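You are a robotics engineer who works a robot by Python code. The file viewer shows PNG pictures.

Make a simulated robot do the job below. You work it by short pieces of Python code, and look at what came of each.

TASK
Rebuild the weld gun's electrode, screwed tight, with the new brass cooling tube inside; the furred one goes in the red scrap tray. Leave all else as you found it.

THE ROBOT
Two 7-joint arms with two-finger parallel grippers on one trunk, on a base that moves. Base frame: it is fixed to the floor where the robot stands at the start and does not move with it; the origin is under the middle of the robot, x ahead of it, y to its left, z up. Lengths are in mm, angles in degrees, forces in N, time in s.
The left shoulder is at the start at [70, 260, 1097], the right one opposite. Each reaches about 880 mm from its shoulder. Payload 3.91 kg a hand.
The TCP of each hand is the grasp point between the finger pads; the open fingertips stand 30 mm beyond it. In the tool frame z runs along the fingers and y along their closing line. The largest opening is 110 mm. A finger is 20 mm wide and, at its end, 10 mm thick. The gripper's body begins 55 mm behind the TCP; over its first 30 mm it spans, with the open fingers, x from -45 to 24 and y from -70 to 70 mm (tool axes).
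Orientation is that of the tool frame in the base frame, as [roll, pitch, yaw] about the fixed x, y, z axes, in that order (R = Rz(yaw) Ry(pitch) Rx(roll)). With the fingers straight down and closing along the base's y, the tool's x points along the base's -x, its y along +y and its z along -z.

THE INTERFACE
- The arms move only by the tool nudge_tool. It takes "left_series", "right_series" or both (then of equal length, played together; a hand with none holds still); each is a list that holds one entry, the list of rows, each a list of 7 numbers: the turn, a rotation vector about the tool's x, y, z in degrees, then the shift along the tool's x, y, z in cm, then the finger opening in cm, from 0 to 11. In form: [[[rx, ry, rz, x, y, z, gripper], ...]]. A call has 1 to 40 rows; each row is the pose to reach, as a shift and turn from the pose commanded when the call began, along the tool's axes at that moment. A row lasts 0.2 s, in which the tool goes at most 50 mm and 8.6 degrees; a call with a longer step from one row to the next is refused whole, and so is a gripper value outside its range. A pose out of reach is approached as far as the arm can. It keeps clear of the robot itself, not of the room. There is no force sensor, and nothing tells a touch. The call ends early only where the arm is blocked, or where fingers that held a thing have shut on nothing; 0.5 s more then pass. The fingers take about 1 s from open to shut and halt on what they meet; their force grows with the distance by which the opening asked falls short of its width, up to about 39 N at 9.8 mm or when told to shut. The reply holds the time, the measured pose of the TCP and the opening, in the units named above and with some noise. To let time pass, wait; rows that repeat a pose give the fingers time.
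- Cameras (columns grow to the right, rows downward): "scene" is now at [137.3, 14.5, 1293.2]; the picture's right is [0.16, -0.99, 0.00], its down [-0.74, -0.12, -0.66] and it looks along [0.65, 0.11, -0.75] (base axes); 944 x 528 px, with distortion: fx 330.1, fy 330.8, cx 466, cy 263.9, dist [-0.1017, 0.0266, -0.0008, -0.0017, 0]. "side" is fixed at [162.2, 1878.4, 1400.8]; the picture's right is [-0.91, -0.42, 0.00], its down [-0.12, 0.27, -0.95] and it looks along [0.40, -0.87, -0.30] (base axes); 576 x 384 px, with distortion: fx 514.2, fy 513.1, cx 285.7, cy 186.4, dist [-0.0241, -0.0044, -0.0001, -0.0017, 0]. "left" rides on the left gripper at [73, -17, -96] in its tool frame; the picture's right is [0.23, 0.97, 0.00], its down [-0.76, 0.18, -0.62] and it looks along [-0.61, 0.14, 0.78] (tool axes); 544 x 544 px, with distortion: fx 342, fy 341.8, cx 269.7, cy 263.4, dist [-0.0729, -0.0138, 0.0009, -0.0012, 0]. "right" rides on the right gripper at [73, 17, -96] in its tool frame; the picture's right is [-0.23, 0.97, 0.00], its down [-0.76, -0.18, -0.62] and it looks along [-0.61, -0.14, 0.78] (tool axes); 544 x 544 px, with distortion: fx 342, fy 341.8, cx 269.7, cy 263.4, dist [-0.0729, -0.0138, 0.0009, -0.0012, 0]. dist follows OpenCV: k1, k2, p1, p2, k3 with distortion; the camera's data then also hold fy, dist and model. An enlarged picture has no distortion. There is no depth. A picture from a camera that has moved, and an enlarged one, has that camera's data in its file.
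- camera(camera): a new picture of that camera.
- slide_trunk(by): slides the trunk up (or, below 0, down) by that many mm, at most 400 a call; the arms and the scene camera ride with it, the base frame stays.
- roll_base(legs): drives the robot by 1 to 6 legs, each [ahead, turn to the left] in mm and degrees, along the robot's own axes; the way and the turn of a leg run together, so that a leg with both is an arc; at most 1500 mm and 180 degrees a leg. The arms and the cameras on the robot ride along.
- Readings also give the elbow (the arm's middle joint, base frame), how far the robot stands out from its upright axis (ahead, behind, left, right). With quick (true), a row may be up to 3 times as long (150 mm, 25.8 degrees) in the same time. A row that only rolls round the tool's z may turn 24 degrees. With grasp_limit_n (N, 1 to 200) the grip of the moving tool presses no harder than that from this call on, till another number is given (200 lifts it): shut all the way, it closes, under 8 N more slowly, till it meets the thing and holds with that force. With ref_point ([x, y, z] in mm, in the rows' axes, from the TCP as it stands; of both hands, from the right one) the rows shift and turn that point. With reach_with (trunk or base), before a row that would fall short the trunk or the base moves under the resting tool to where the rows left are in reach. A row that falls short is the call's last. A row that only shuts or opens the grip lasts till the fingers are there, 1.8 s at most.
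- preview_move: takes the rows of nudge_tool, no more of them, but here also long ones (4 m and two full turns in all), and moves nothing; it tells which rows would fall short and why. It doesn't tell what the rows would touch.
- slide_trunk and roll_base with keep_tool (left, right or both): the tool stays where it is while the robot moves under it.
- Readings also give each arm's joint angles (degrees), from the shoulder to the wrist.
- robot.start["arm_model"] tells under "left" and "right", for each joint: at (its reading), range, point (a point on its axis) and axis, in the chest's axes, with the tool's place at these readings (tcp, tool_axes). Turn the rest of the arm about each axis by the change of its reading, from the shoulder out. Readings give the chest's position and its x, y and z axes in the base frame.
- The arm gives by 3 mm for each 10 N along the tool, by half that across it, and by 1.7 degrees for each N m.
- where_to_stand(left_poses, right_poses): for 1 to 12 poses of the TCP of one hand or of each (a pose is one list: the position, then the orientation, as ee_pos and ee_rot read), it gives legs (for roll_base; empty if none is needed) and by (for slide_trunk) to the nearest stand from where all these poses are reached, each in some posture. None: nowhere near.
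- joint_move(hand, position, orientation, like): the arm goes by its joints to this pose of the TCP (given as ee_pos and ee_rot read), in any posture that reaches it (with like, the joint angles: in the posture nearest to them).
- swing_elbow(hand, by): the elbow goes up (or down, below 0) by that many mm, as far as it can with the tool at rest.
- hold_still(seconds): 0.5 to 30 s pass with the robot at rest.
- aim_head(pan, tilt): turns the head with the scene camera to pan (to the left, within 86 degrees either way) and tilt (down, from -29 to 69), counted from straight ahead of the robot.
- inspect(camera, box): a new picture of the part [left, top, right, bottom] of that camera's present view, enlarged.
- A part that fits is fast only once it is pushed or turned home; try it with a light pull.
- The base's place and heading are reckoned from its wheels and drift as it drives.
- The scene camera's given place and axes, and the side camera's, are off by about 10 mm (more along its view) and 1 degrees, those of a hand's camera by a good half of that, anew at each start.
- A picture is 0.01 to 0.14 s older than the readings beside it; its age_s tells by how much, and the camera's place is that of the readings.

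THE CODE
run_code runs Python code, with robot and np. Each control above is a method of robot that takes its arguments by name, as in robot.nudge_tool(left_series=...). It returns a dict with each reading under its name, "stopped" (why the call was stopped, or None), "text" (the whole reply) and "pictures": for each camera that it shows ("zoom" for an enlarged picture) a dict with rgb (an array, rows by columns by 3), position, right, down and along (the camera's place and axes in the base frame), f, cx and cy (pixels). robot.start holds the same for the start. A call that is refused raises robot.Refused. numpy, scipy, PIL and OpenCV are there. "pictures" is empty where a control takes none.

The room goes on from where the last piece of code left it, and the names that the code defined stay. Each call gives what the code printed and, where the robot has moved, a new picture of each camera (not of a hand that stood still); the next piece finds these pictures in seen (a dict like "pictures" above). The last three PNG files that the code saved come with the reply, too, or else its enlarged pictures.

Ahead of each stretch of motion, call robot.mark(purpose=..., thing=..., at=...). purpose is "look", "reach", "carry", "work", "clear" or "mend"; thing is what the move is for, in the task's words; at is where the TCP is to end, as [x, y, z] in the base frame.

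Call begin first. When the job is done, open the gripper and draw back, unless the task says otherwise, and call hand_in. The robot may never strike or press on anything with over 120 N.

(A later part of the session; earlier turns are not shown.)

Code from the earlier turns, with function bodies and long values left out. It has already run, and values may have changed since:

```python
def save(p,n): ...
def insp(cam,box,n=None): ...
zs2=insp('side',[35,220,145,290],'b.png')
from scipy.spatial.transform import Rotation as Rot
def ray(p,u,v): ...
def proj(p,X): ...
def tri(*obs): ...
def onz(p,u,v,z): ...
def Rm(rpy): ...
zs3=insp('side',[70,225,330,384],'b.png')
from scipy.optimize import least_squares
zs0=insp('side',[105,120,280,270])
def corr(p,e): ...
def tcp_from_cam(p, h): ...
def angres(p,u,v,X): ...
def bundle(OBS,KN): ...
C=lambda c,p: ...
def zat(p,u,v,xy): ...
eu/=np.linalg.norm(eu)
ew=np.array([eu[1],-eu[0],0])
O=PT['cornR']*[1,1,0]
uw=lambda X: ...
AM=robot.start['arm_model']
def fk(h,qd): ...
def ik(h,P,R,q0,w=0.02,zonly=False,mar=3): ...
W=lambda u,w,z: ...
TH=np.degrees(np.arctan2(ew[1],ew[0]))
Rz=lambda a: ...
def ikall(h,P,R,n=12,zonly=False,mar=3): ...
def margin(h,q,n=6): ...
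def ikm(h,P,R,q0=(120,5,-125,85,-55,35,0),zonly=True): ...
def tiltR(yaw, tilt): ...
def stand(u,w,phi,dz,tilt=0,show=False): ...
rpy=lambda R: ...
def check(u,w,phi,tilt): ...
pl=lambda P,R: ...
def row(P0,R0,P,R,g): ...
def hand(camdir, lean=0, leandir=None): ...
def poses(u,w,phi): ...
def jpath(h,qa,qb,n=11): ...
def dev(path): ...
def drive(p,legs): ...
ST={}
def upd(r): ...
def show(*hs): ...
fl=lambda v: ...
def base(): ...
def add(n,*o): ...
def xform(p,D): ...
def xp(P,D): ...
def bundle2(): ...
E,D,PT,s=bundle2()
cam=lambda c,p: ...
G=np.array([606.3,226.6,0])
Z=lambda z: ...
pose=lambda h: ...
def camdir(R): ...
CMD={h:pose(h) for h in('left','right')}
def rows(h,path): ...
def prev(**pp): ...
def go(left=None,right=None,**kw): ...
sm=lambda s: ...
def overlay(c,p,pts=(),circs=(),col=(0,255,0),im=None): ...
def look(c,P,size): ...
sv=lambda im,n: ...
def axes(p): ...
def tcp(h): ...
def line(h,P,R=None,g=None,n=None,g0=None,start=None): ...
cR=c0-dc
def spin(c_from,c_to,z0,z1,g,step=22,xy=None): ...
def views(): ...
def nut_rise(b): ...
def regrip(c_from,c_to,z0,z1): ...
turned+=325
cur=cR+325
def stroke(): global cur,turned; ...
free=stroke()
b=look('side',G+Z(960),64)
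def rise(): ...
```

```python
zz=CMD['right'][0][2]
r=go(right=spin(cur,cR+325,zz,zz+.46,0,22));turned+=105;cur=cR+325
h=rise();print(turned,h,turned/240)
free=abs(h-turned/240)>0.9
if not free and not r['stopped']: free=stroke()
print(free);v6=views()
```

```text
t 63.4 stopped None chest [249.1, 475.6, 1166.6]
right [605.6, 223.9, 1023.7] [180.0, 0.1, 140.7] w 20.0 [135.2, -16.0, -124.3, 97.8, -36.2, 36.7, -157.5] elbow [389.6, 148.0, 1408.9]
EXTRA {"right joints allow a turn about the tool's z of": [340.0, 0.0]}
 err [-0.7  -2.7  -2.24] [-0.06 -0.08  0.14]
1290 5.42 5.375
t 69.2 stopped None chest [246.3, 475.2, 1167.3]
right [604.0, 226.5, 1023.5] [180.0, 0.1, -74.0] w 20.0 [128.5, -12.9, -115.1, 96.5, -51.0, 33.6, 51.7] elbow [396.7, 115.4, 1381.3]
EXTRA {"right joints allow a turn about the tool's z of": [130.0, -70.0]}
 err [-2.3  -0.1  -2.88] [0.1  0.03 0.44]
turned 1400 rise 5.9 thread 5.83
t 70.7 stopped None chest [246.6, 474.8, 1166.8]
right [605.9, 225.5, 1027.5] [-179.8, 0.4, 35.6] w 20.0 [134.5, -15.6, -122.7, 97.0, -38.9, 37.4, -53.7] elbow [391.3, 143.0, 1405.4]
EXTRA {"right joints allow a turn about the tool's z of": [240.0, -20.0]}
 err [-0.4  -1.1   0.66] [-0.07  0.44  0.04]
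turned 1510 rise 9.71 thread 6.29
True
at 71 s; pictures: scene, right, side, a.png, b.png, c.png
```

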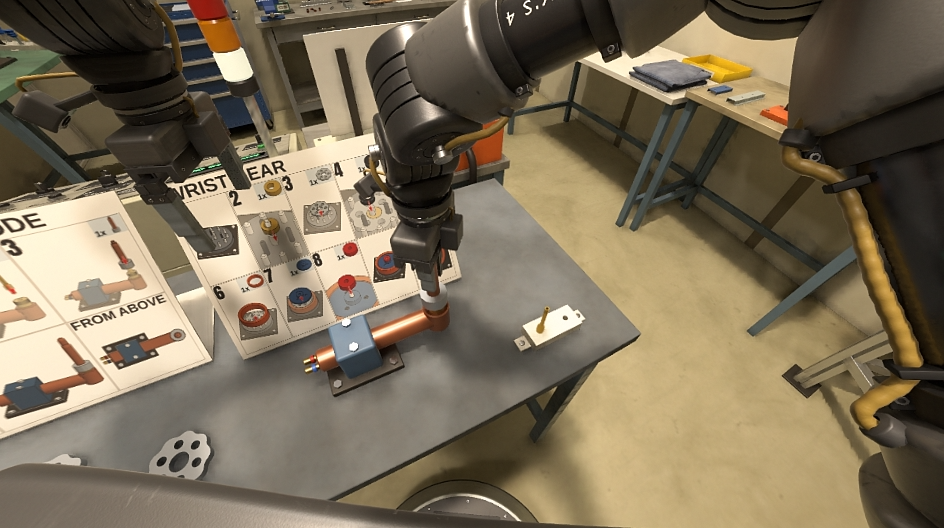

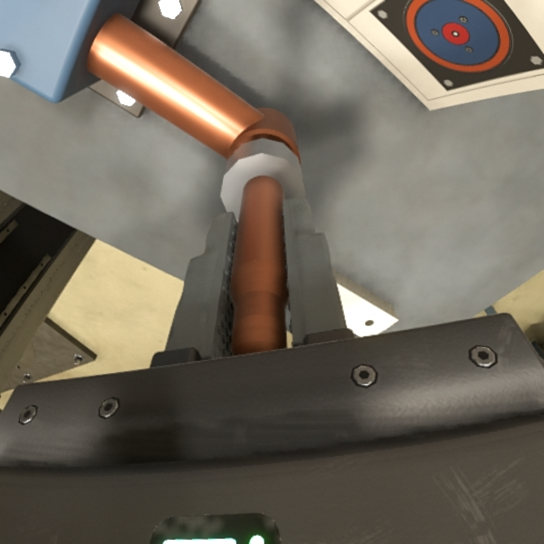

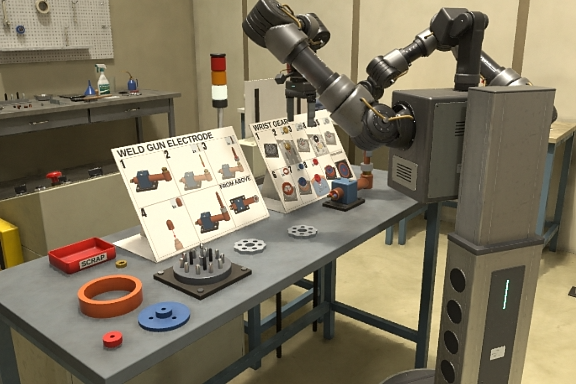

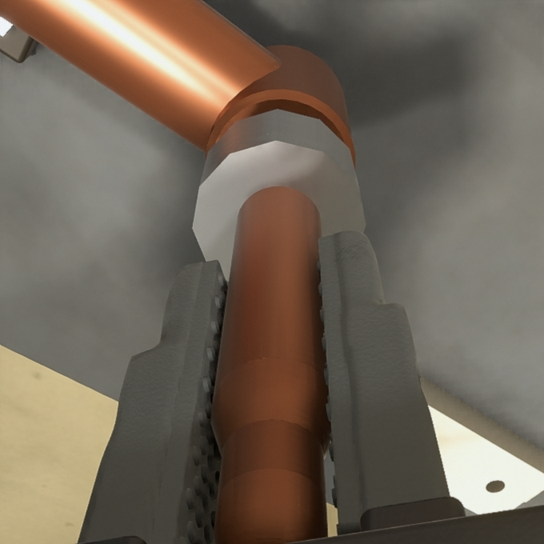

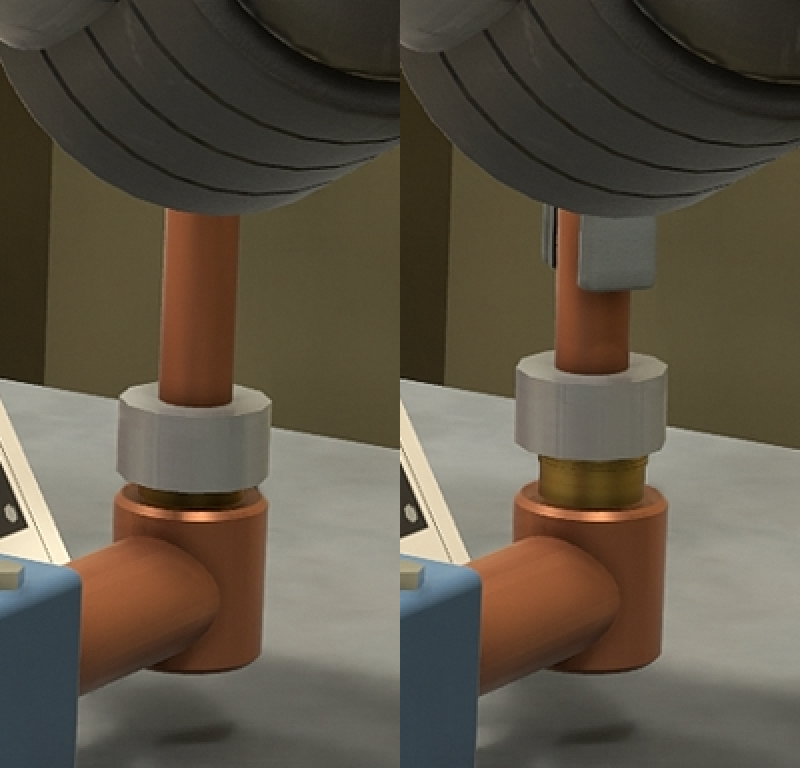

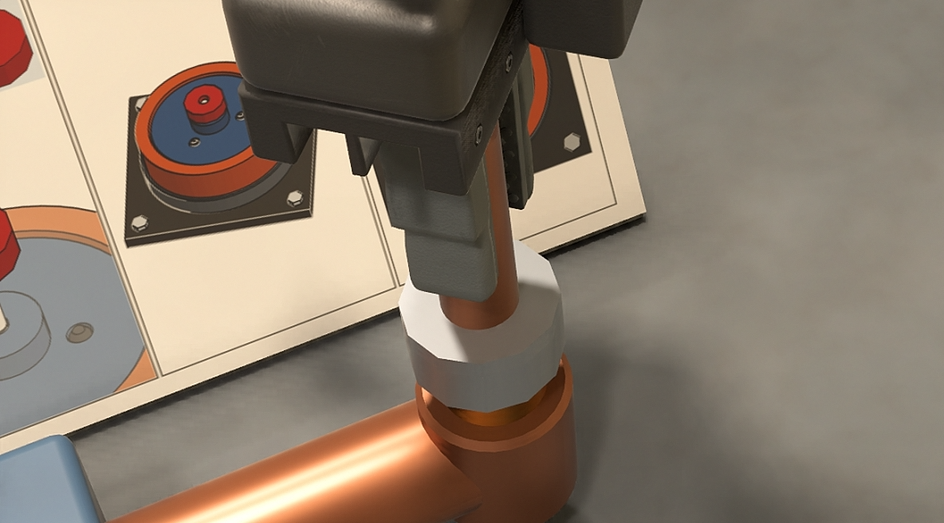

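```python
print(CMD['right'][0],cur,cR);zfree=CMD['right'][0][2];cfree=cur
GR=G+[-0.9,-0.3,0]
robot.mark(purpose='carry',thing="weld gun's electrode",at=fl(GR+Z(1118)))
path=line('right',GR+Z(1040),g=0,n=2);path+=line('right',GR+Z(1118),g=0,n=5,start=path[-1])
print(prev(right=path));r=go(right=path)
b=look('side',G+Z(985),80);sv(b['rgb'],'a.png');c=look('scene',G+Z(1000),100);sv(c['rgb'],'b.png')
```

```text
[ 606.3   226.6  1026.84] 35.55990529035603 -184.44009470964397
every row is in reach
t 72.5 stopped None chest [246.1, 474.8, 1166.8]
right [606.3, 224.4, 1119.7] [-179.9, 0.2, 35.4] w 20.0 [143.3, -13.1, -119.8, 92.0, -41.9, 50.0, -57.3] elbow [351.9, 160.1, 1445.1]
EXTRA {"right joints allow a turn about the tool's z of": [240.0, -60.0]}
 err [ 0.9 -1.9  1.7] [-0.03  0.22 -0.16]
at 73 s; pictures: scene, right, side, a.png, b.png
```

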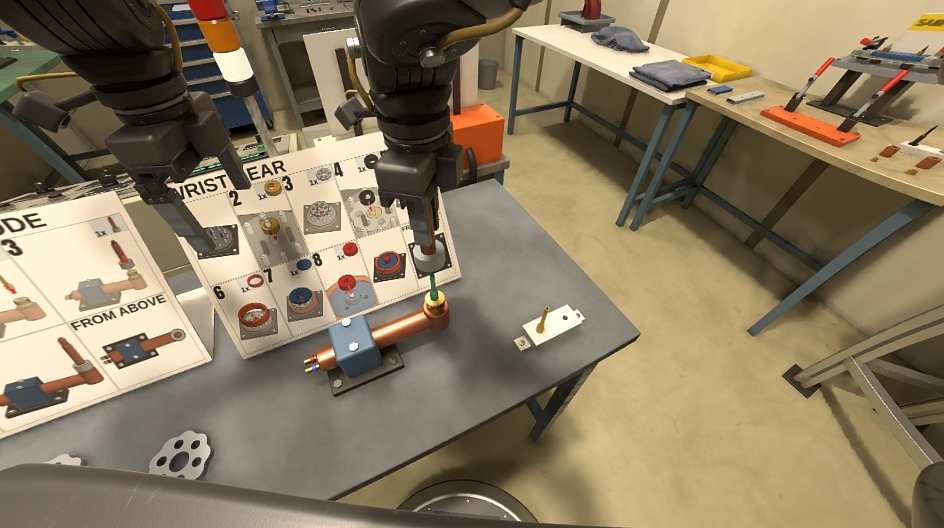

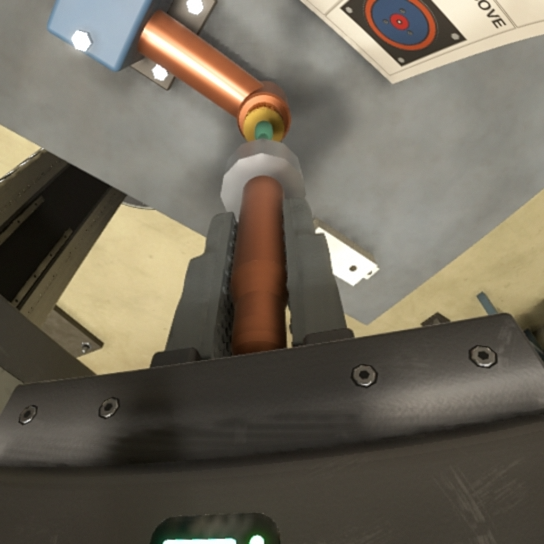

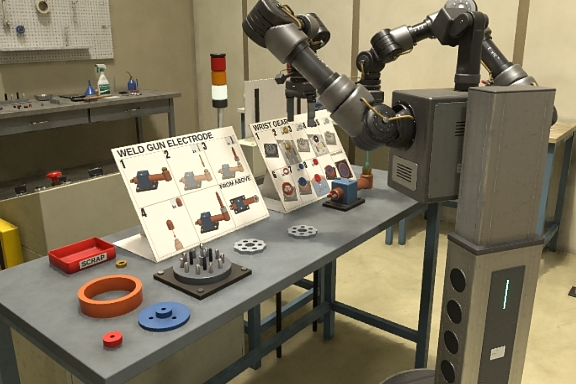

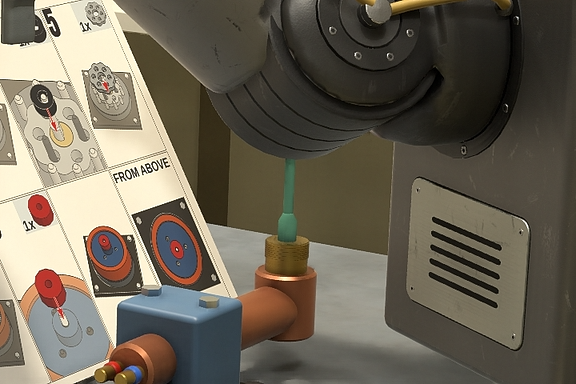

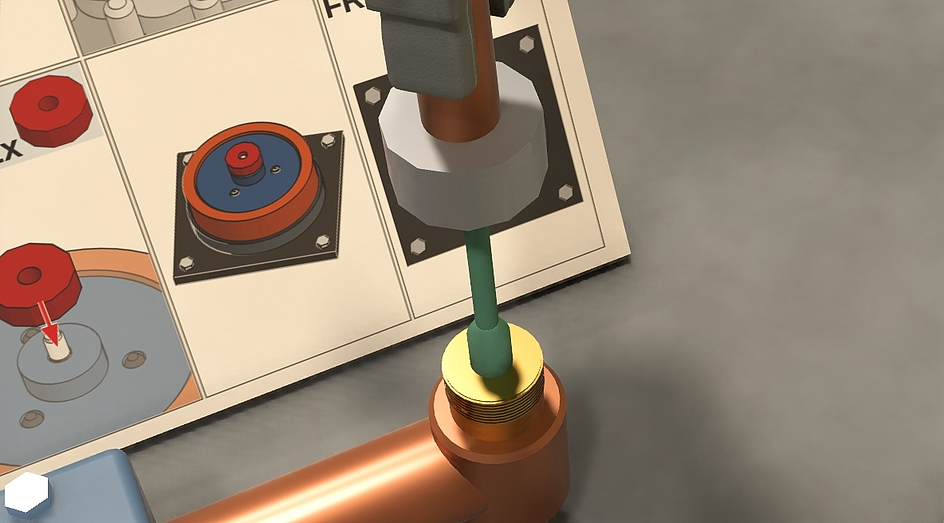

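```python
old_side=look('side',G+Z(960),64);old_scene=c
qs,qc=cam('side',b),cam('scene',c)
print('stud top',zat(qs,287,240,G),zat(qc,493,361,G),tri((qs,287,240),(qc,493,361)))
print('cone top',zat(qs,288,212,G))
print('nut top',zat(qc,462,113,G),'nut lower front',zat(qc,475,230,G-21*np.array([.8,-.6,0])))
sv(overlay('scene',c,[G+Z(1019)],[(G+Z(951),15),(G+Z(951),6.5),(G+Z(1036),21.5),(G+Z(1058),21.5)]),'a.png')
B,Rb=base();HD=camdir(Rb);print(HD)
RF=lambda x,y,z:B*[1,1,0]+Rb@np.array([x,y,z],float)
from scipy.interpolate import PchipInterpolator
from scipy.spatial.transform import RotationSpline
def curve(h,wps,n=None,vmax=42,wmax=8,g0=None):
    # smooth path through waypoints (P,R,g), sampled at even effort
    P0,R0=CMD[h];Ps=np.array([P0]+[w[0] for w in wps]);Rs=Rot.from_matrix([R0]+[w[1] for w in wps]);gs=[wps[0][2] if g0 is None else g0]+[w[2] for w in wps]
    d=np.maximum(np.linalg.norm(np.diff(Ps,axis=0),axis=1)/vmax,np.degrees((Rs[:-1].inv()*Rs[1:]).magnitude())/wmax);t=np.r_[0,np.cumsum(d)]
    fp=PchipInterpolator(t,Ps);from scipy.spatial.transform import Slerp;fr=Slerp(t,Rs)
    tt=np.linspace(0,t[-1],600);pp=fp(tt);rr=fr(tt)
    c=np.r_[0,np.cumsum(np.maximum(np.linalg.norm(np.diff(pp,axis=0),axis=1)/vmax,np.degrees((rr[:-1].inv()*rr[1:]).magnitude())/wmax))]
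    n=int(np.ceil(c[-1])) if n is None else n
    ts=np.minimum(np.interp(np.arange(1,n+1)/n*c[-1],c,tt),t[-1])
    return [(fp(s),fr(s).as_matrix(),float(np.interp(s,t,gs))) for s in ts]
print(CMD['left'][0],rpy(CMD['left'][1]),pose('left')[0],tcp('left')[0],ST['left_ee_rot'])
PARK=RF(400,-370,1118)
pr=curve('right',[(PARK,hand(cfree),0)],n=12)
print(prev(right=pr), uw(PARK))
for cd in(70,90,110):
    q,e=ik('left',Rb.T@(G+Z(1015)-B),Rb.T@hand(HD+cd),np.array(ST['left_joint angles']));print(cd,q.round(),e)
q,e=ik('right',Rb.T@(PARK-B),Rb.T@hand(cfree),np.array(ST['right_joint angles']));print(q.round(),e)
```

```text
stud top [606.23 226.58 952.7 ] [606.08 226.24 952.12] (array([606.09, 226.38, 952.54]), [0.2, 0.2])
cone top [606.48 226.65 973.36]
nut top [ 606.28  226.56 1063.  ] nut lower front [ 588.54  237.61 1040.14]
-45.11344079550768
[ 769.6  417.3 1154.6] [-179.8   -0.1   55. ] [ 769.3  417.2 1155.4] [ 771.21  419.41 1154.54] [-179.8, -0.1, 55.0]
every row is in reach [ -34.72  -74.73 1118.  ]
70 [ 127.   10. -116.  118.  -57.   23.   87.] 0.004137992945824695
90 [ 126.   10. -115.  118.  -58.   23.  107.] 0.005908598163608979
110 [ 125.   10. -114.  118.  -59.   23.  126.] 0.008063613165482623
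[ 159.   44. -144.  124.  -68.   37. -106.] 0.010874174645892203
at 73 s; pictures: scene, side, a.png
```

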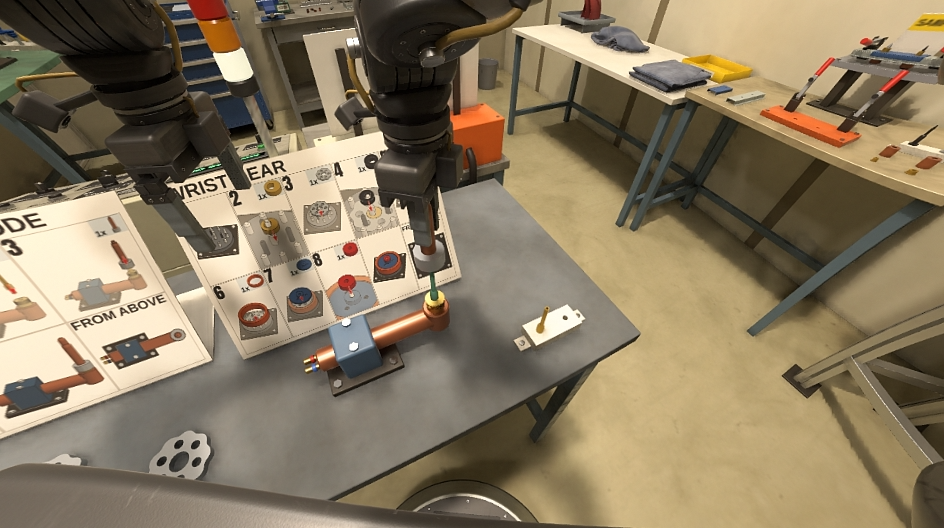

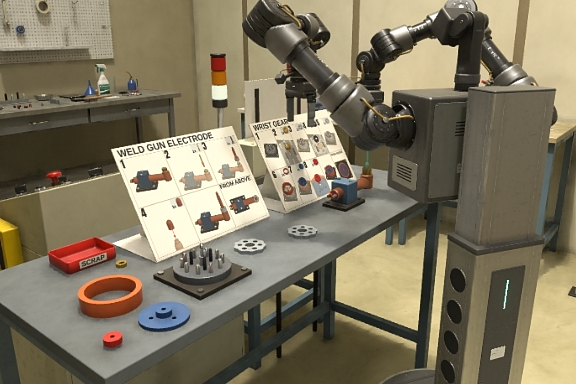

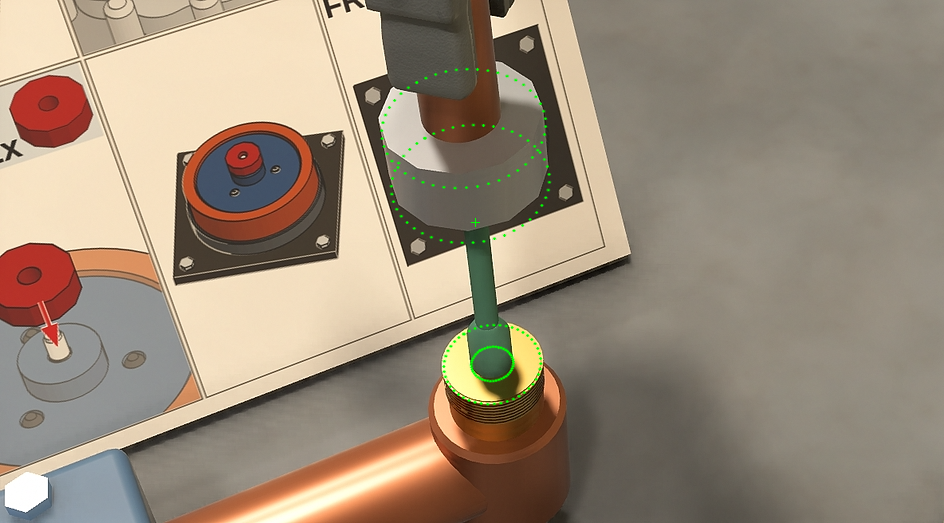

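```python
PARK=RF(465,-360,1118);cL=55
pr=curve('right',[(PARK,hand(cfree+40),0)],n=13)
pL=curve('left',[((G+CMD['left'][0])*[.5,.5,0]+Z(1140),hand(cL),7),(G+Z(1063),hand(cL),3)],n=13,g0=11)
t=prev(left=pL,right=pr);print(t)
if t.startswith('every'):
    robot.mark(purpose='reach',thing='furred cooling tube',at=fl(G+Z(1015)))
    r=go(left=pL,right=pr);print(tcp('left')[0])
    a=look('left',G+Z(990),150);sv(overlay('left',a,[G+Z(1021)],[(G+Z(952.5),15),(G+Z(1021),3.5)]),'a.png')
    c=look('scene',G+Z(1000),100);sv(overlay('scene',c,[G+Z(1021)],[(G+Z(952.5),15)]),'b.png')
```

```text
every row is in reach
t 75.8 stopped None chest [246.6, 475.2, 1167.3]
left [609.3, 226.1, 1064.9] [-179.7, -0.1, 55.1] w 29.7 [132.0, 10.7, -114.0, 115.4, -58.2, 31.1, 114.9] elbow [716.1, 435.0, 1407.8]
right [319.4, -110.4, 1121.2] [-179.9, 0.0, 75.6] w 20.0 [148.2, 39.7, -138.8, 109.6, -71.2, 37.2, -153.5] elbow [77.7, -43.1, 1412.4]
EXTRA {"left joints allow a turn about the tool's z of": [290.0, -60.0], "right joints allow a turn about the tool's z of": [320.0, -20.0]}
 err [ 3.  -0.5  1.9] [0.25 0.19 0.1 ]
 err [ 0.21 -1.69  3.2 ] [0.02 0.1  0.04]
[ 609.13  228.45 1063.12]
at 76 s; pictures: scene, right, left, side, a.png, b.png
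```

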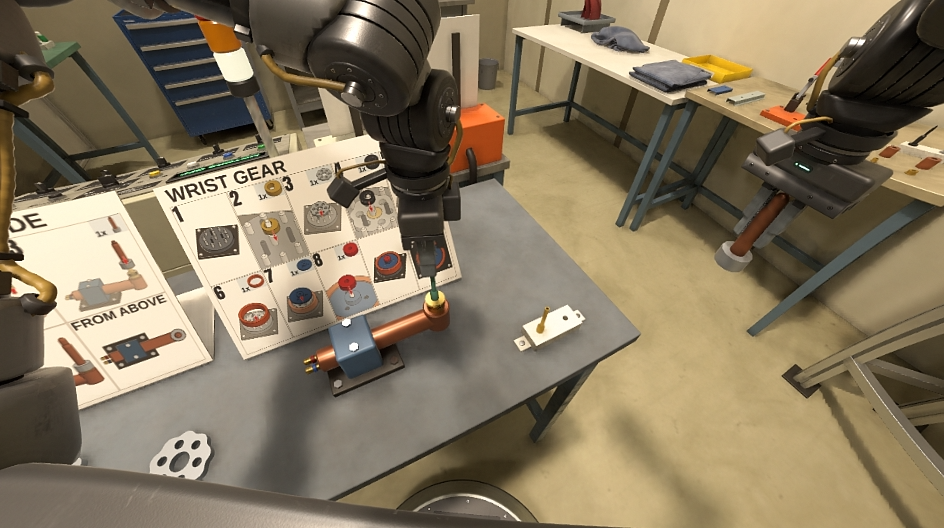

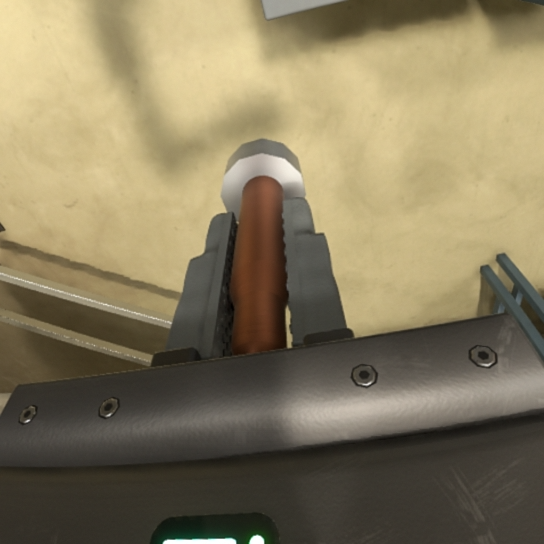

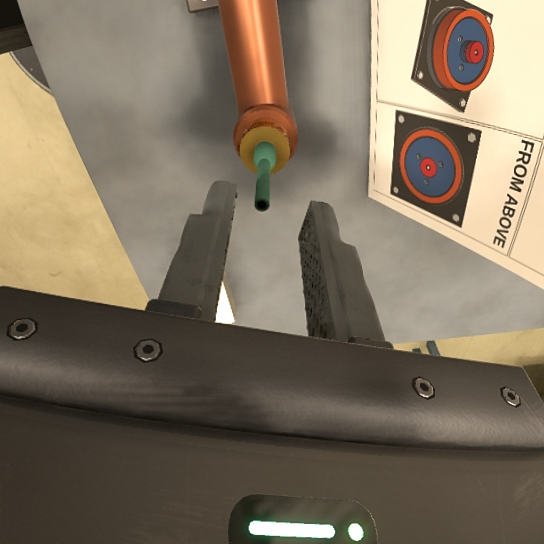

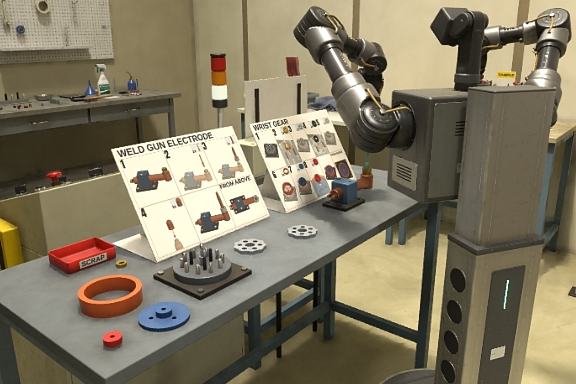

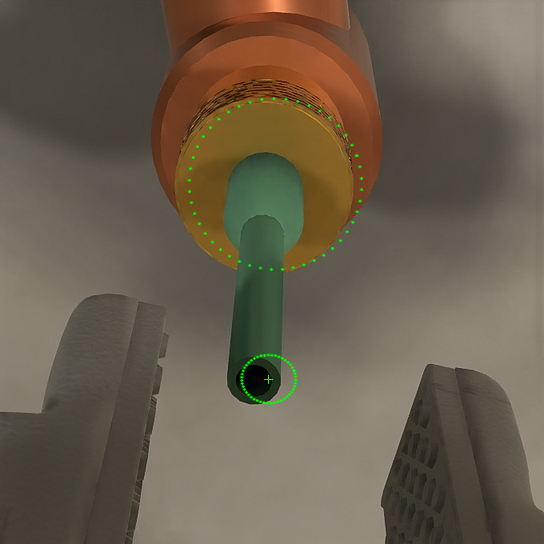

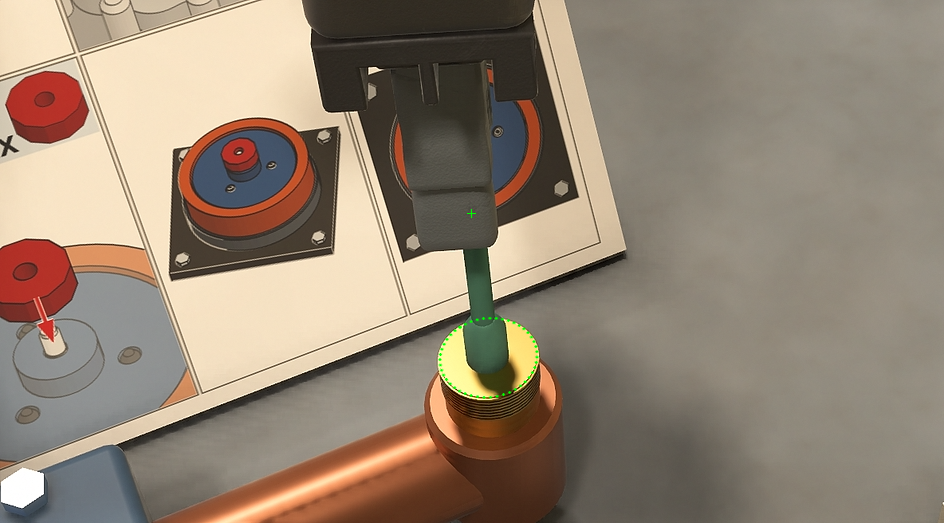

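```python
q=cam('left',a);P,R=tcp_from_cam(a,'left')
t1=onz(q,254,379,1021);t2=onz(q,264,184,952.5);print(t1,t2,R.T@(t1-P),R.T@(t2-P),rpy(R))
off=((t1+t2)/2-P)*[1,1,0];print(off)
# re-anchor my book-keeping to the measured pose
CMD['left']=(G+Z(1063.5)-off,Rm([-179.72,-0.1,55.05]))
robot.mark(purpose='reach',thing='furred cooling tube',at=fl(G+Z(1012)))
r=go(left=line('left',G+Z(1012),hand(cL),g=2.0,g0=3,n=3))
BOX=[170,100,370,300]
a=insp('left',[160,130,380,350]);P,R=tcp_from_cam(a,'left');print(P,rpy(R))
sv(overlay('left',a,[P+R@[0,0,-9],P+R@[0,0,59.5]],[(P+R@[0,0,59.5],15),(P+R@[0,0,-9],3.5)]),'a.png')
```

```text
[ 604.58  227.26 1021.  ] [604.75 227.84 952.5 ] [-3.58 -2.84 42.14] [ -3.01  -2.69 110.64] [-179.71    0.     55.06]
[-4.47 -0.9  -0.  ]
t 76.8 stopped None chest [247.1, 476.4, 1167.6]
left [604.5, 225.4, 1012.1] [179.9, -0.3, 55.2] w 19.5 [126.0, 9.3, -115.3, 117.9, -57.2, 22.9, 117.5] elbow [722.7, 410.0, 1378.5]
EXTRA {"left joints allow a turn about the tool's z of": [290.0, -50.0]}
 err [-1.8 -1.2  0.1] [ 0.19 -0.25  0.2 ]
[ 604.97  227.04 1012.48] [179.89  -0.12  55.05]
at 77 s; pictures: scene, left, side, a.png
```

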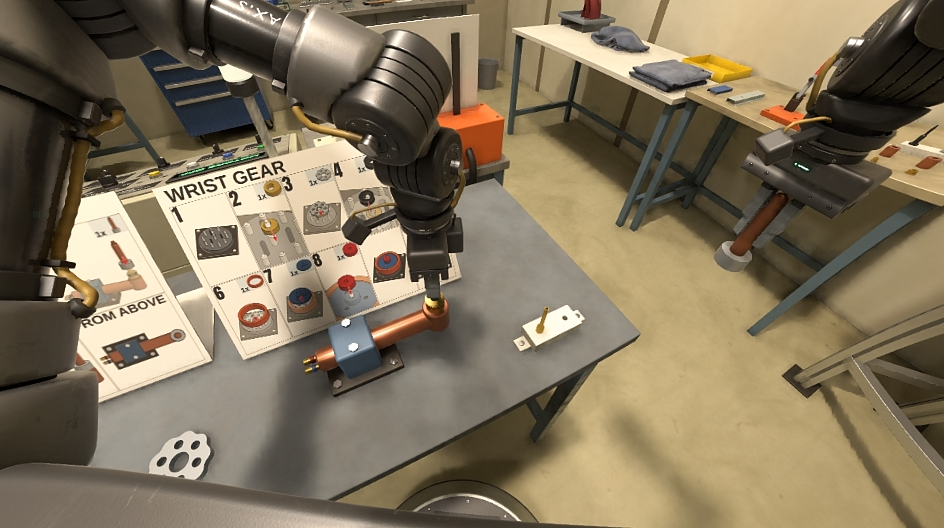

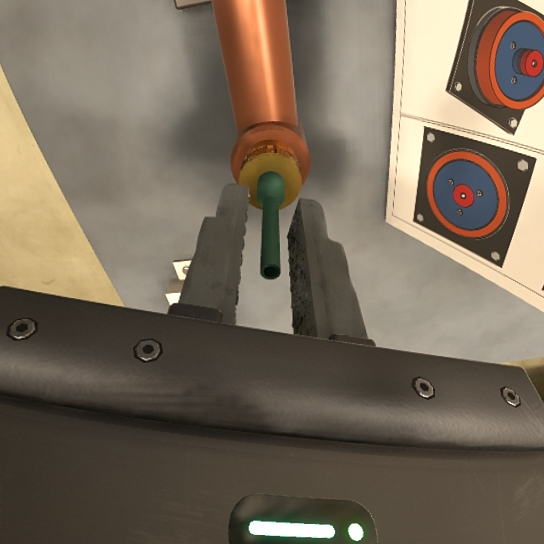

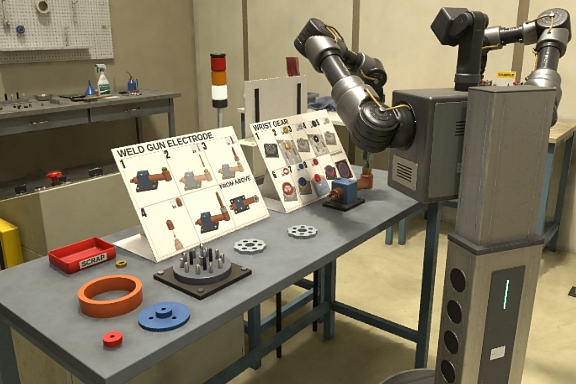

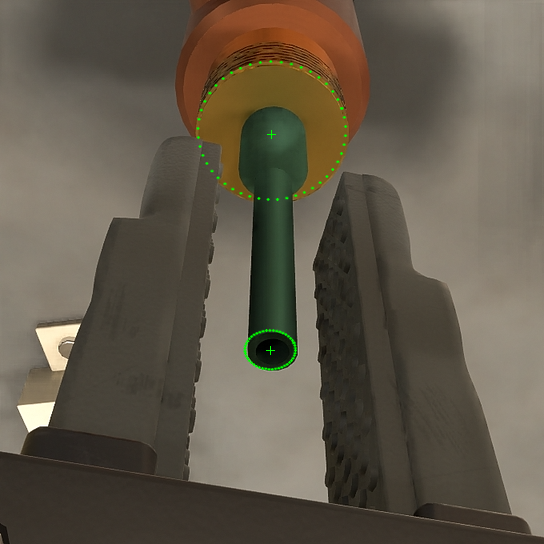

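```python
ref_open=a
r=go(left=[(G+Z(1012),hand(cL),0)])
ref_old=insp('left',[160,130,380,350]);ref_old2=insp('left',[220,125,320,225])
robot.mark(purpose='work',thing='furred cooling tube',at=fl(G+Z(1050)))
path=line('left',G+Z(1030),g=0,n=4);path+=line('left',G+Z(1050),g=0,n=2,start=path[-1])
r=go(left=path)
a=insp('left',[160,130,380,350]);a2=insp('left',[220,110,320,210]);sv(np.hstack([ref_old['rgb'],a['rgb'],a2['rgb']]),'a.png')
b=look('side',G+Z(975),64);sv(b['rgb'],'b.png');c=look('scene',G+Z(985),88);sv(c['rgb'],'c.png')
```

```text
t 77.6 stopped None chest [247.0, 476.3, 1167.6]
left [604.5, 225.0, 1012.0] [179.9, -0.3, 55.2] w 5.7 [125.9, 9.2, -115.4, 117.8, -57.2, 22.9, 117.5] elbow [722.7, 410.0, 1378.5]
EXTRA {"left joints allow a turn about the tool's z of": [290.0, -50.0]}
 err [-1.8 -1.6  0. ] [ 0.19 -0.25  0.2 ]
t 79.7 stopped None chest [248.4, 475.6, 1166.6]
left [600.6, 225.7, 1049.4] [179.9, -0.2, 55.1] w 5.7 [130.4, 9.9, -113.7, 117.0, -57.8, 28.5, 117.1] elbow [716.3, 426.6, 1402.8]
EXTRA {"left joints allow a turn about the tool's z of": [290.0, -50.0]}
 err [-5.7 -0.9 -0.6] [ 0.11 -0.2   0.1 ]
at 80 s; pictures: scene, left, side, a.png, b.png, c.png
```

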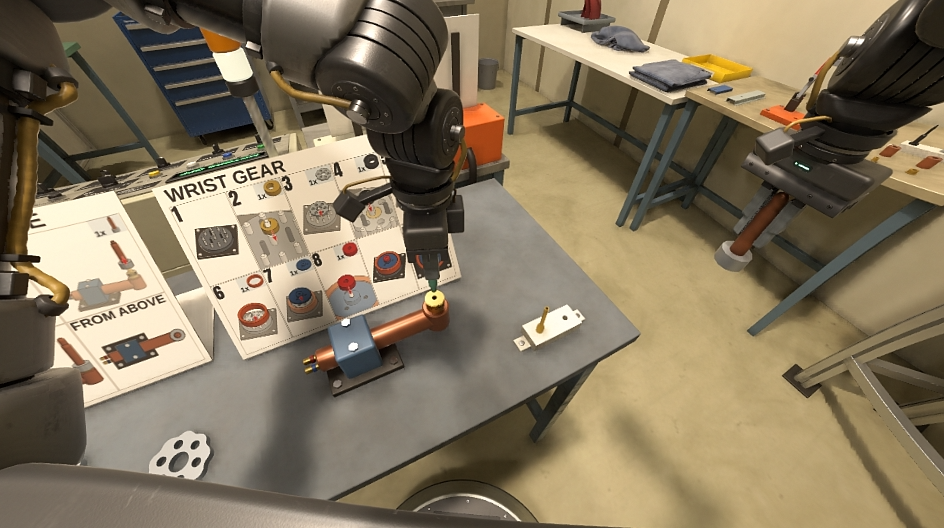

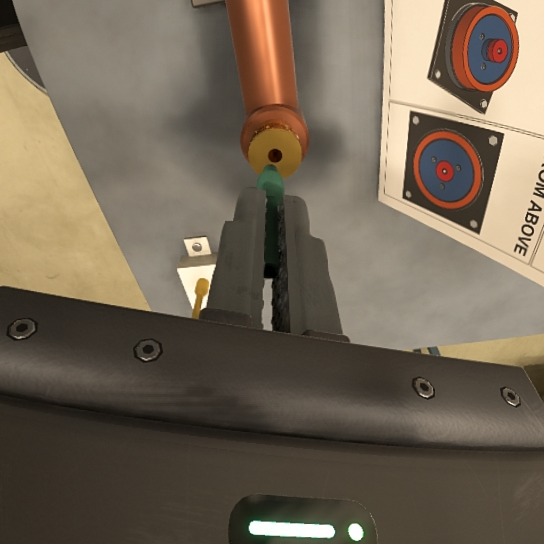

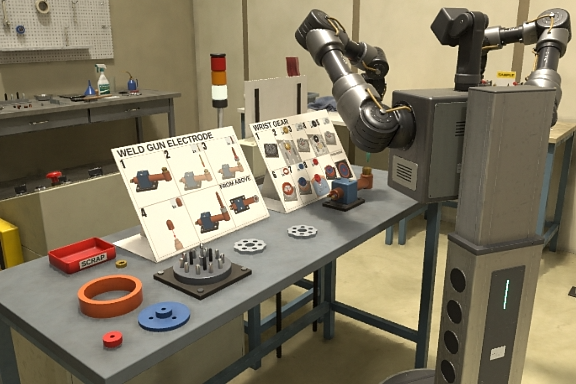

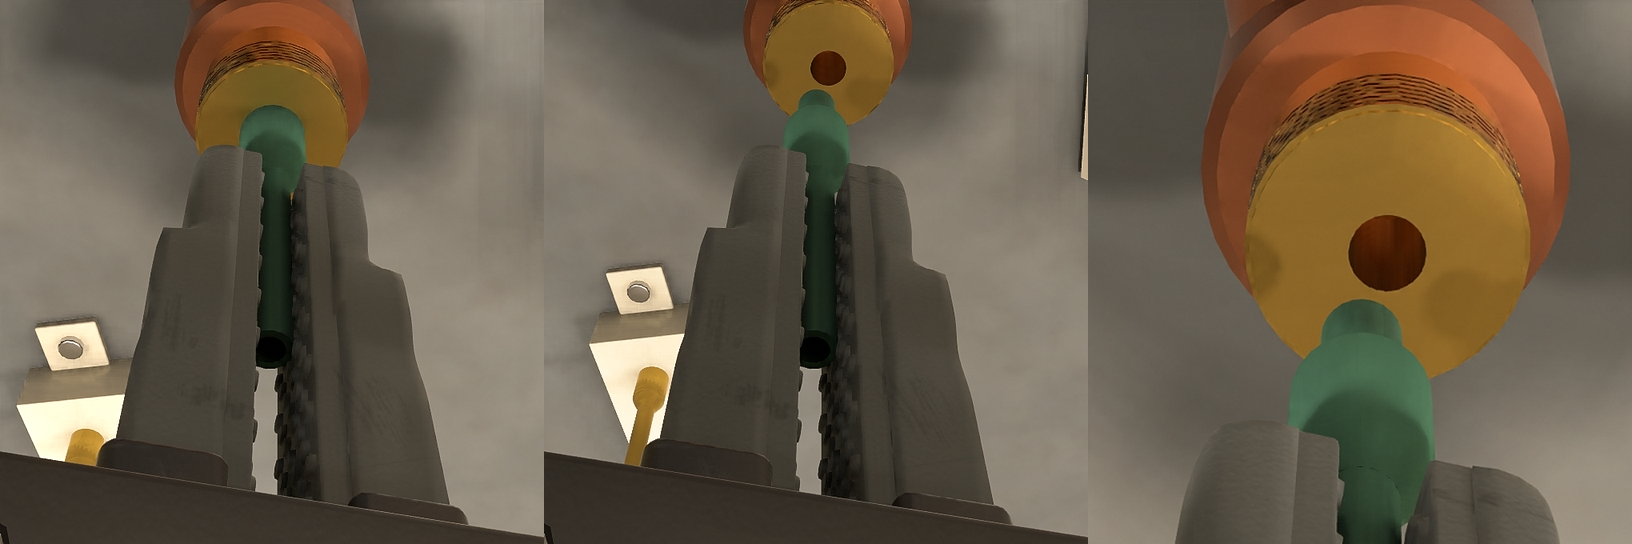

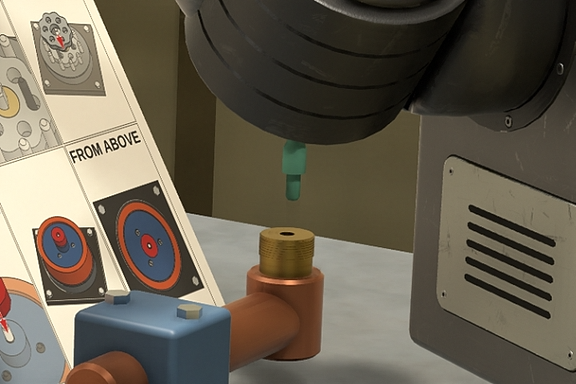

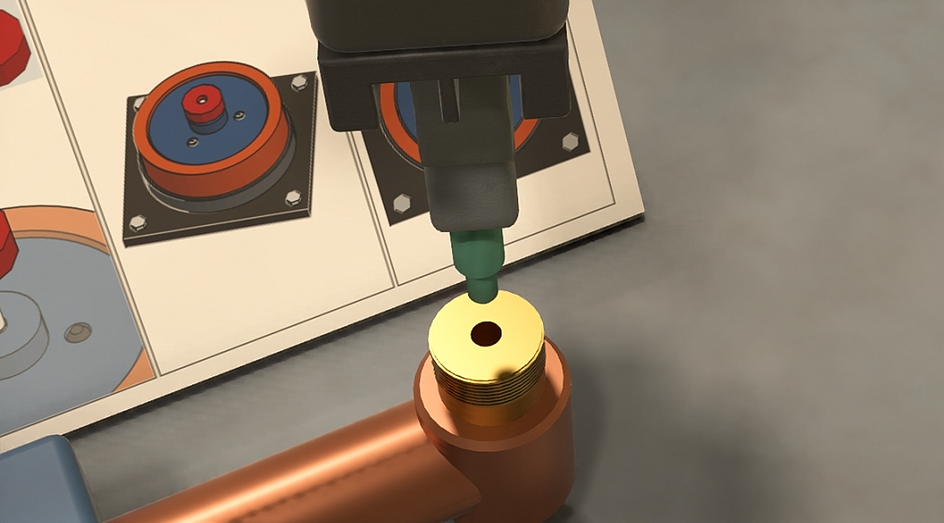

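```python
qs=cam('side',b);print('tip',zat(qs,292.5,201,G),'collar bottom',zat(qs,293,172,G),tcp('left')[0])
O=xp(O+Z(859),D)*[1,1,0];eu=Rz(D[5])@eu;ew=Rz(D[5])@ew;TH+=D[5]
q=cam('side',zs2)
rim=np.array([onz(q,*uv,888.3) for uv in [(66,177),(318,97),(427,147),(172,236)]]);print([uw(x).round() for x in rim])
print('ecc',uw(onz(q,451,228,869)),'ring',uw(onz(cam('side',zs3),90,165,895)),uw(onz(cam('side',zs3),90,135,895)))
q0=cam('side',zs0);print('board',uw(onz(q0,80,74,1122)),uw(onz(q0,196,362,862)))
B,Rb=base();print('shoulder',uw(RF(70,260,1167)))
Rt=hand(TH+25,53,TH+25);TIP=W(1278,468,868);Pt=TIP-74.5*Rt[:,2];print(uw(Pt))
wps=[(W(430,235,1110),hand(cL),0),(W(680,305,1130),hand(cL-5),0),(W(960,275,1120),hand(TH+45,20,TH+35),0),(W(1190,300,1050),hand(TH+28,45,TH+25),0),(Pt-55*Rt[:,2]+Z(30),Rt,0)]
pL=curve('left',wps);print(len(pL),prev(left=pL+[(Pt,Rt,0)]))
qq=np.array(ST['left_joint angles'])
for i,(P,R,g) in enumerate(pL+[(Pt,Rt,0)]):
    qq,e=ik('left',Rb.T@(P-B),Rb.T@R,qq,w=.05,mar=5)
    if i%2==0 or i==len(pL):
        pts=fk('left',qq)[2];print(i,qq.round(),round(e,1),'tcp',uw(P).round(),'wr',uw(B+Rb@pts[5]).round(),'el',uw(B+Rb@pts[3]).round())
```

```text
tip [604.07 225.97 972.11] collar bottom [604.58 226.12 989.11] [ 602.65  226.95 1048.31]
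[array([1303.,  492.,  888.]), array([1175.,  489.,  888.]), array([1177.,  392.,  888.]), array([1304.,  394.,  888.])]
ecc [1198.83  342.26  869.  ] ring [1317.04  200.7   895.  ] [1282.31  254.77  895.  ]
board [1132.61  443.81 1122.  ] [1133.99  291.42  862.  ]
shoulder [ 670.99  -33.57 1167.  ]
[1252.85  414.08  912.84]
25 left hand would fall short: row 10, 11, 12, 13, 14, 15, 16, 17, 18, 19, 20, 21, 22, 23, 24, 25, 26 (row 10: joint 1, 3, 5 at its end (1 is at the shoulder); short by 20.0 mm and 1.0 degrees; another posture of the arm reaches the last pose; with reach_with the robot looks for a place from which the rows are in reach)
0 [ 134.   16. -115.  119.  -59.   31.  113.] 0.0 tcp [ 359.  199. 1073.] wr [ 359.  199. 1263.] el [ 592.  242. 1415.]
2 [ 140.   26. -118.  122.  -63.   36.  104.] 0.0 tcp [ 425.  233. 1109.] wr [ 425.  233. 1299.] el [ 670.  241. 1429.]
4 [ 146.   37. -123.  125.  -68.   37.   91.] 0.0 tcp [ 501.  264. 1120.] wr [ 501.  264. 1310.] el [ 748.  237. 1421.]
6 [ 153.   47. -130.  126.  -76.   38.   76.] 0.0 tcp [ 579.  290. 1127.] wr [ 579.  290. 1317.] el [ 819.  224. 1403.]
8 [ 163.   53. -142.  127.  -79.   37.   64.] 17.4 tcp [ 661.  305. 1130.] wr [ 647.  298. 1315.] el [ 874.  196. 1391.]
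10 [ 165.   54. -142.  137.  -79.   31.   67.] 90.1 tcp [ 743.  301. 1129.] wr [ 649.  260. 1293.] el [ 881.  191. 1389.]
12 [ 165.   52. -142.  139.  -79.   31.   64.] 165.0 tcp [ 826.  290. 1127.] wr [ 641.  250. 1293.] el [ 870.  189. 1402.]
14 [ 165.   50. -142.  139.  -79.   31.   59.] 247.7 tcp [ 908.  279. 1123.] wr [ 635.  248. 1297.] el [ 861.  186. 1411.]
16 [ 165.   48. -142.  139.  -79.   30.   54.] 334.2 tcp [ 990.  274. 1117.] wr [ 630.  246. 1300.] el [ 854.  184. 1418.]
18 [ 158.   51. -142.  139.  -79.   20.   50.] 421.2 tcp [1072.  274. 1101.] wr [ 632.  262. 1262.] el [ 851.  213. 1393.]
20 [ 82. 134. -66.  98. -72.  -8. -62.] 0.0 tcp [1149.  282. 1075.] wr [1095.  177. 1223.] el [1044.  -87. 1214.]
22 [ 91. 132. -80.  87. -54.  -9. -82.] 0.0 tcp [1207.  319. 1030.] wr [1147.  191. 1159.] el [1048.  -77. 1167.]
24 [100. 126. -94.  76. -39.  -9. -92.] 0.0 tcp [1234.  374.  976.] wr [1170.  237. 1090.] el [1049.  -33. 1131.]
25 [ 109.  118. -110.   60.  -30.   -3.  -95.] 0.0 tcp [1253.  414.  913.] wr [1189.  277. 1027.] el [1042.   23. 1107.]
at 80 s; pictures: scene, side
```

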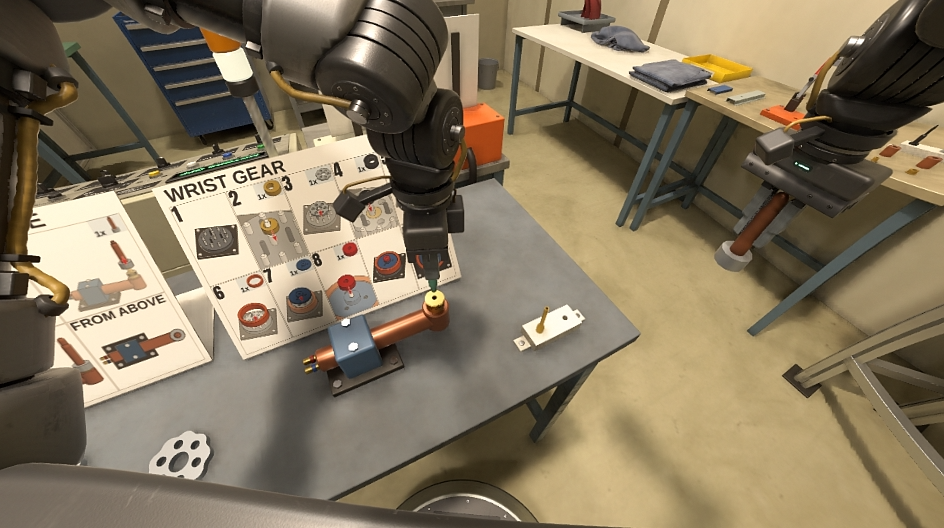

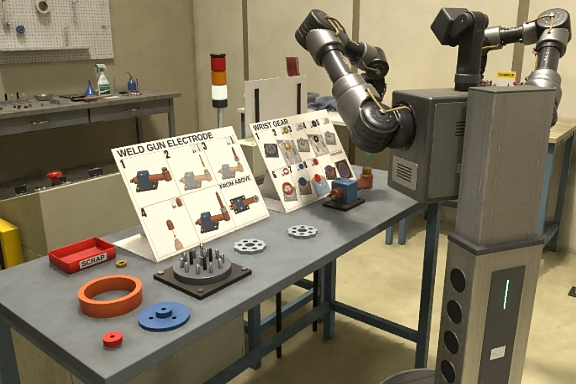

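```python
Rt=hand(TH+22,53,TH+22);TIP=W(1275,477,868);Pt=TIP-76*Rt[:,2];Ppre=Pt-50*Rt[:,2]+Z(35)
HP=np.array([[0,0,77],[0,0,30],[24,72,-55],[24,-72,-55],[-45,72,-55],[-45,-72,-55],[-65,0,-80],[110,-25,-105],[85,-17,-85],[0,0,-190]])
def clear(X):
    u,w,z=((X-O)@eu),((X-O)@ew),X[:,2]
    wb=np.where(u<690,265,291)+(np.minimum(z,1122)-862)*0.59
    db=np.where(z<1122,(wb-w)*0.86,np.hypot(np.maximum(wb-w,0),z-1122))
    db=np.hypot(np.maximum(db,0),np.maximum(u-1135,0))+np.minimum(db,0)*(u<1135)
    dt=np.where(u<1190,z-955,z-859+60)
    return np.minimum(db,dt)
def world(h,q):
    p,R,pts=fk(h,q);return B+Rb@p,Rb@R,B+pts@Rb.T
qs_,_=ik('left',Rb.T@(G+Z(1050)-B),Rb.T@hand(cL),np.array(ST['left_joint angles']))
qe,e=ik('left',Rb.T@(Ppre-B),Rb.T@Rt,np.array([115,115,-105,76,-39,-9,-92]));print(qe.round(),e)
ss=np.linspace(0,1,21);BAS=np.array([np.sin(np.pi*k*ss) for k in(1,2,3)]).T
rg=np.array(AM['left']['range'])
def traj(x,qa,qb,ss=ss): return qa+(qb-qa)*ss[:,None]+np.array([np.sin(np.pi*k*ss) for k in(1,2,3)]).T@x.reshape(3,7)
def cost(x,qa,qb):
    Q=traj(x,qa,qb);r=[0.3*np.diff(Q,axis=0).ravel()];Ps=[]
    for s,q in zip(ss,Q):
        P,R,pts=world('left',q);Ps.append(P)
        r.append(np.maximum(min(75,20+400*s,20+400*(1-s))-clear(P+HP@R.T),0));r.append(1.5*np.maximum(18-np.minimum(q-rg[:,0],rg[:,1]-q),0))
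    r.append(0.1*np.diff(Ps,axis=0).ravel())
    return np.concatenate(r)
so=least_squares(cost,np.zeros(21),args=(qs_,qe),max_nfev=40)
for q in traj(so.x,qs_,qe)[::2]:
    P,R,pts=world('left',q);print(q.round(),uw(P).round(),'z-axis',(np.array([eu,ew,[0,0,1]])@R[:,2]),'clear',clear(P+HP@R.T).min().round(),'el',uw(pts[3]).round())
wps=[(*world('left',q)[:2],0) for q in traj(so.x,qs_,qe)[1:-1]]+[(Ppre,Rt,0)]
pL=curve('left',wps,vmax=46,wmax=8.2);print(len(pL),prev(left=pL+[(Pt,Rt,0)]))
```

```text
[104. 124. -93.  71. -43.  -7. -98.] 0.002421002687334041
[ 130.   10. -114.  117.  -58.   29.  116.] [ 330.  180. 1050.] z-axis [-0.  0. -1.] clear 18.0 el [ 554.  240. 1402.]
[ 129.   34. -107.  119.  -54.   31.   94.] [ 359.  221. 1115.] z-axis [-0.33 -0.19 -0.92] clear 89.0 el [ 696.  287. 1369.]
[ 130.   55. -102.  119.  -52.   32.   74.] [ 421.  276. 1169.] z-axis [-0.61 -0.18 -0.77] clear 96.0 el [ 823.  279. 1319.]
[ 133.   72. -100.  119.  -54.   32.   56.] [ 500.  329. 1203.] z-axis [-0.78 -0.04 -0.62] clear 75.0 el [ 913.  243. 1264.]
[135.  86. -97. 115. -56.  31.  37.] [ 586.  374. 1225.] z-axis [-0.88  0.14 -0.46] clear 75.0 el [ 970.  198. 1206.]
[134.  99. -91. 110. -55.  30.  17.] [ 687.  410. 1244.] z-axis [-0.9   0.35 -0.25] clear 85.0 el [1006.  145. 1148.]
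[127. 111. -80. 103. -50.  29.  -6.] [ 824.  427. 1260.] z-axis [-0.79  0.61 -0.03] clear 75.0 el [1029.   75. 1105.]
[118. 122. -71.  95. -43.  26. -32.] [ 978.  413. 1266.] z-axis [-0.52  0.85  0.1 ] clear 94.0 el [1042.    2. 1095.]
[109. 128. -69.  87. -38.  19. -56.] [1105.  397. 1240.] z-axis [-0.2   0.98  0.05] clear 100.0 el [1046.  -44. 1108.]
[105. 128. -77.  79. -38.   8. -78.] [1190.  402. 1137.] z-axis [ 0.08  0.97 -0.22] clear 60.0 el [1048.  -46. 1119.]
[104. 124. -93.  71. -43.  -7. -98.] [1237.  384.  979.] z-axis [ 0.3   0.74 -0.6 ] clear 15.0 el [1048.  -20. 1120.]
32 every row is in reach
at 80 s; pictures: scene, side
```

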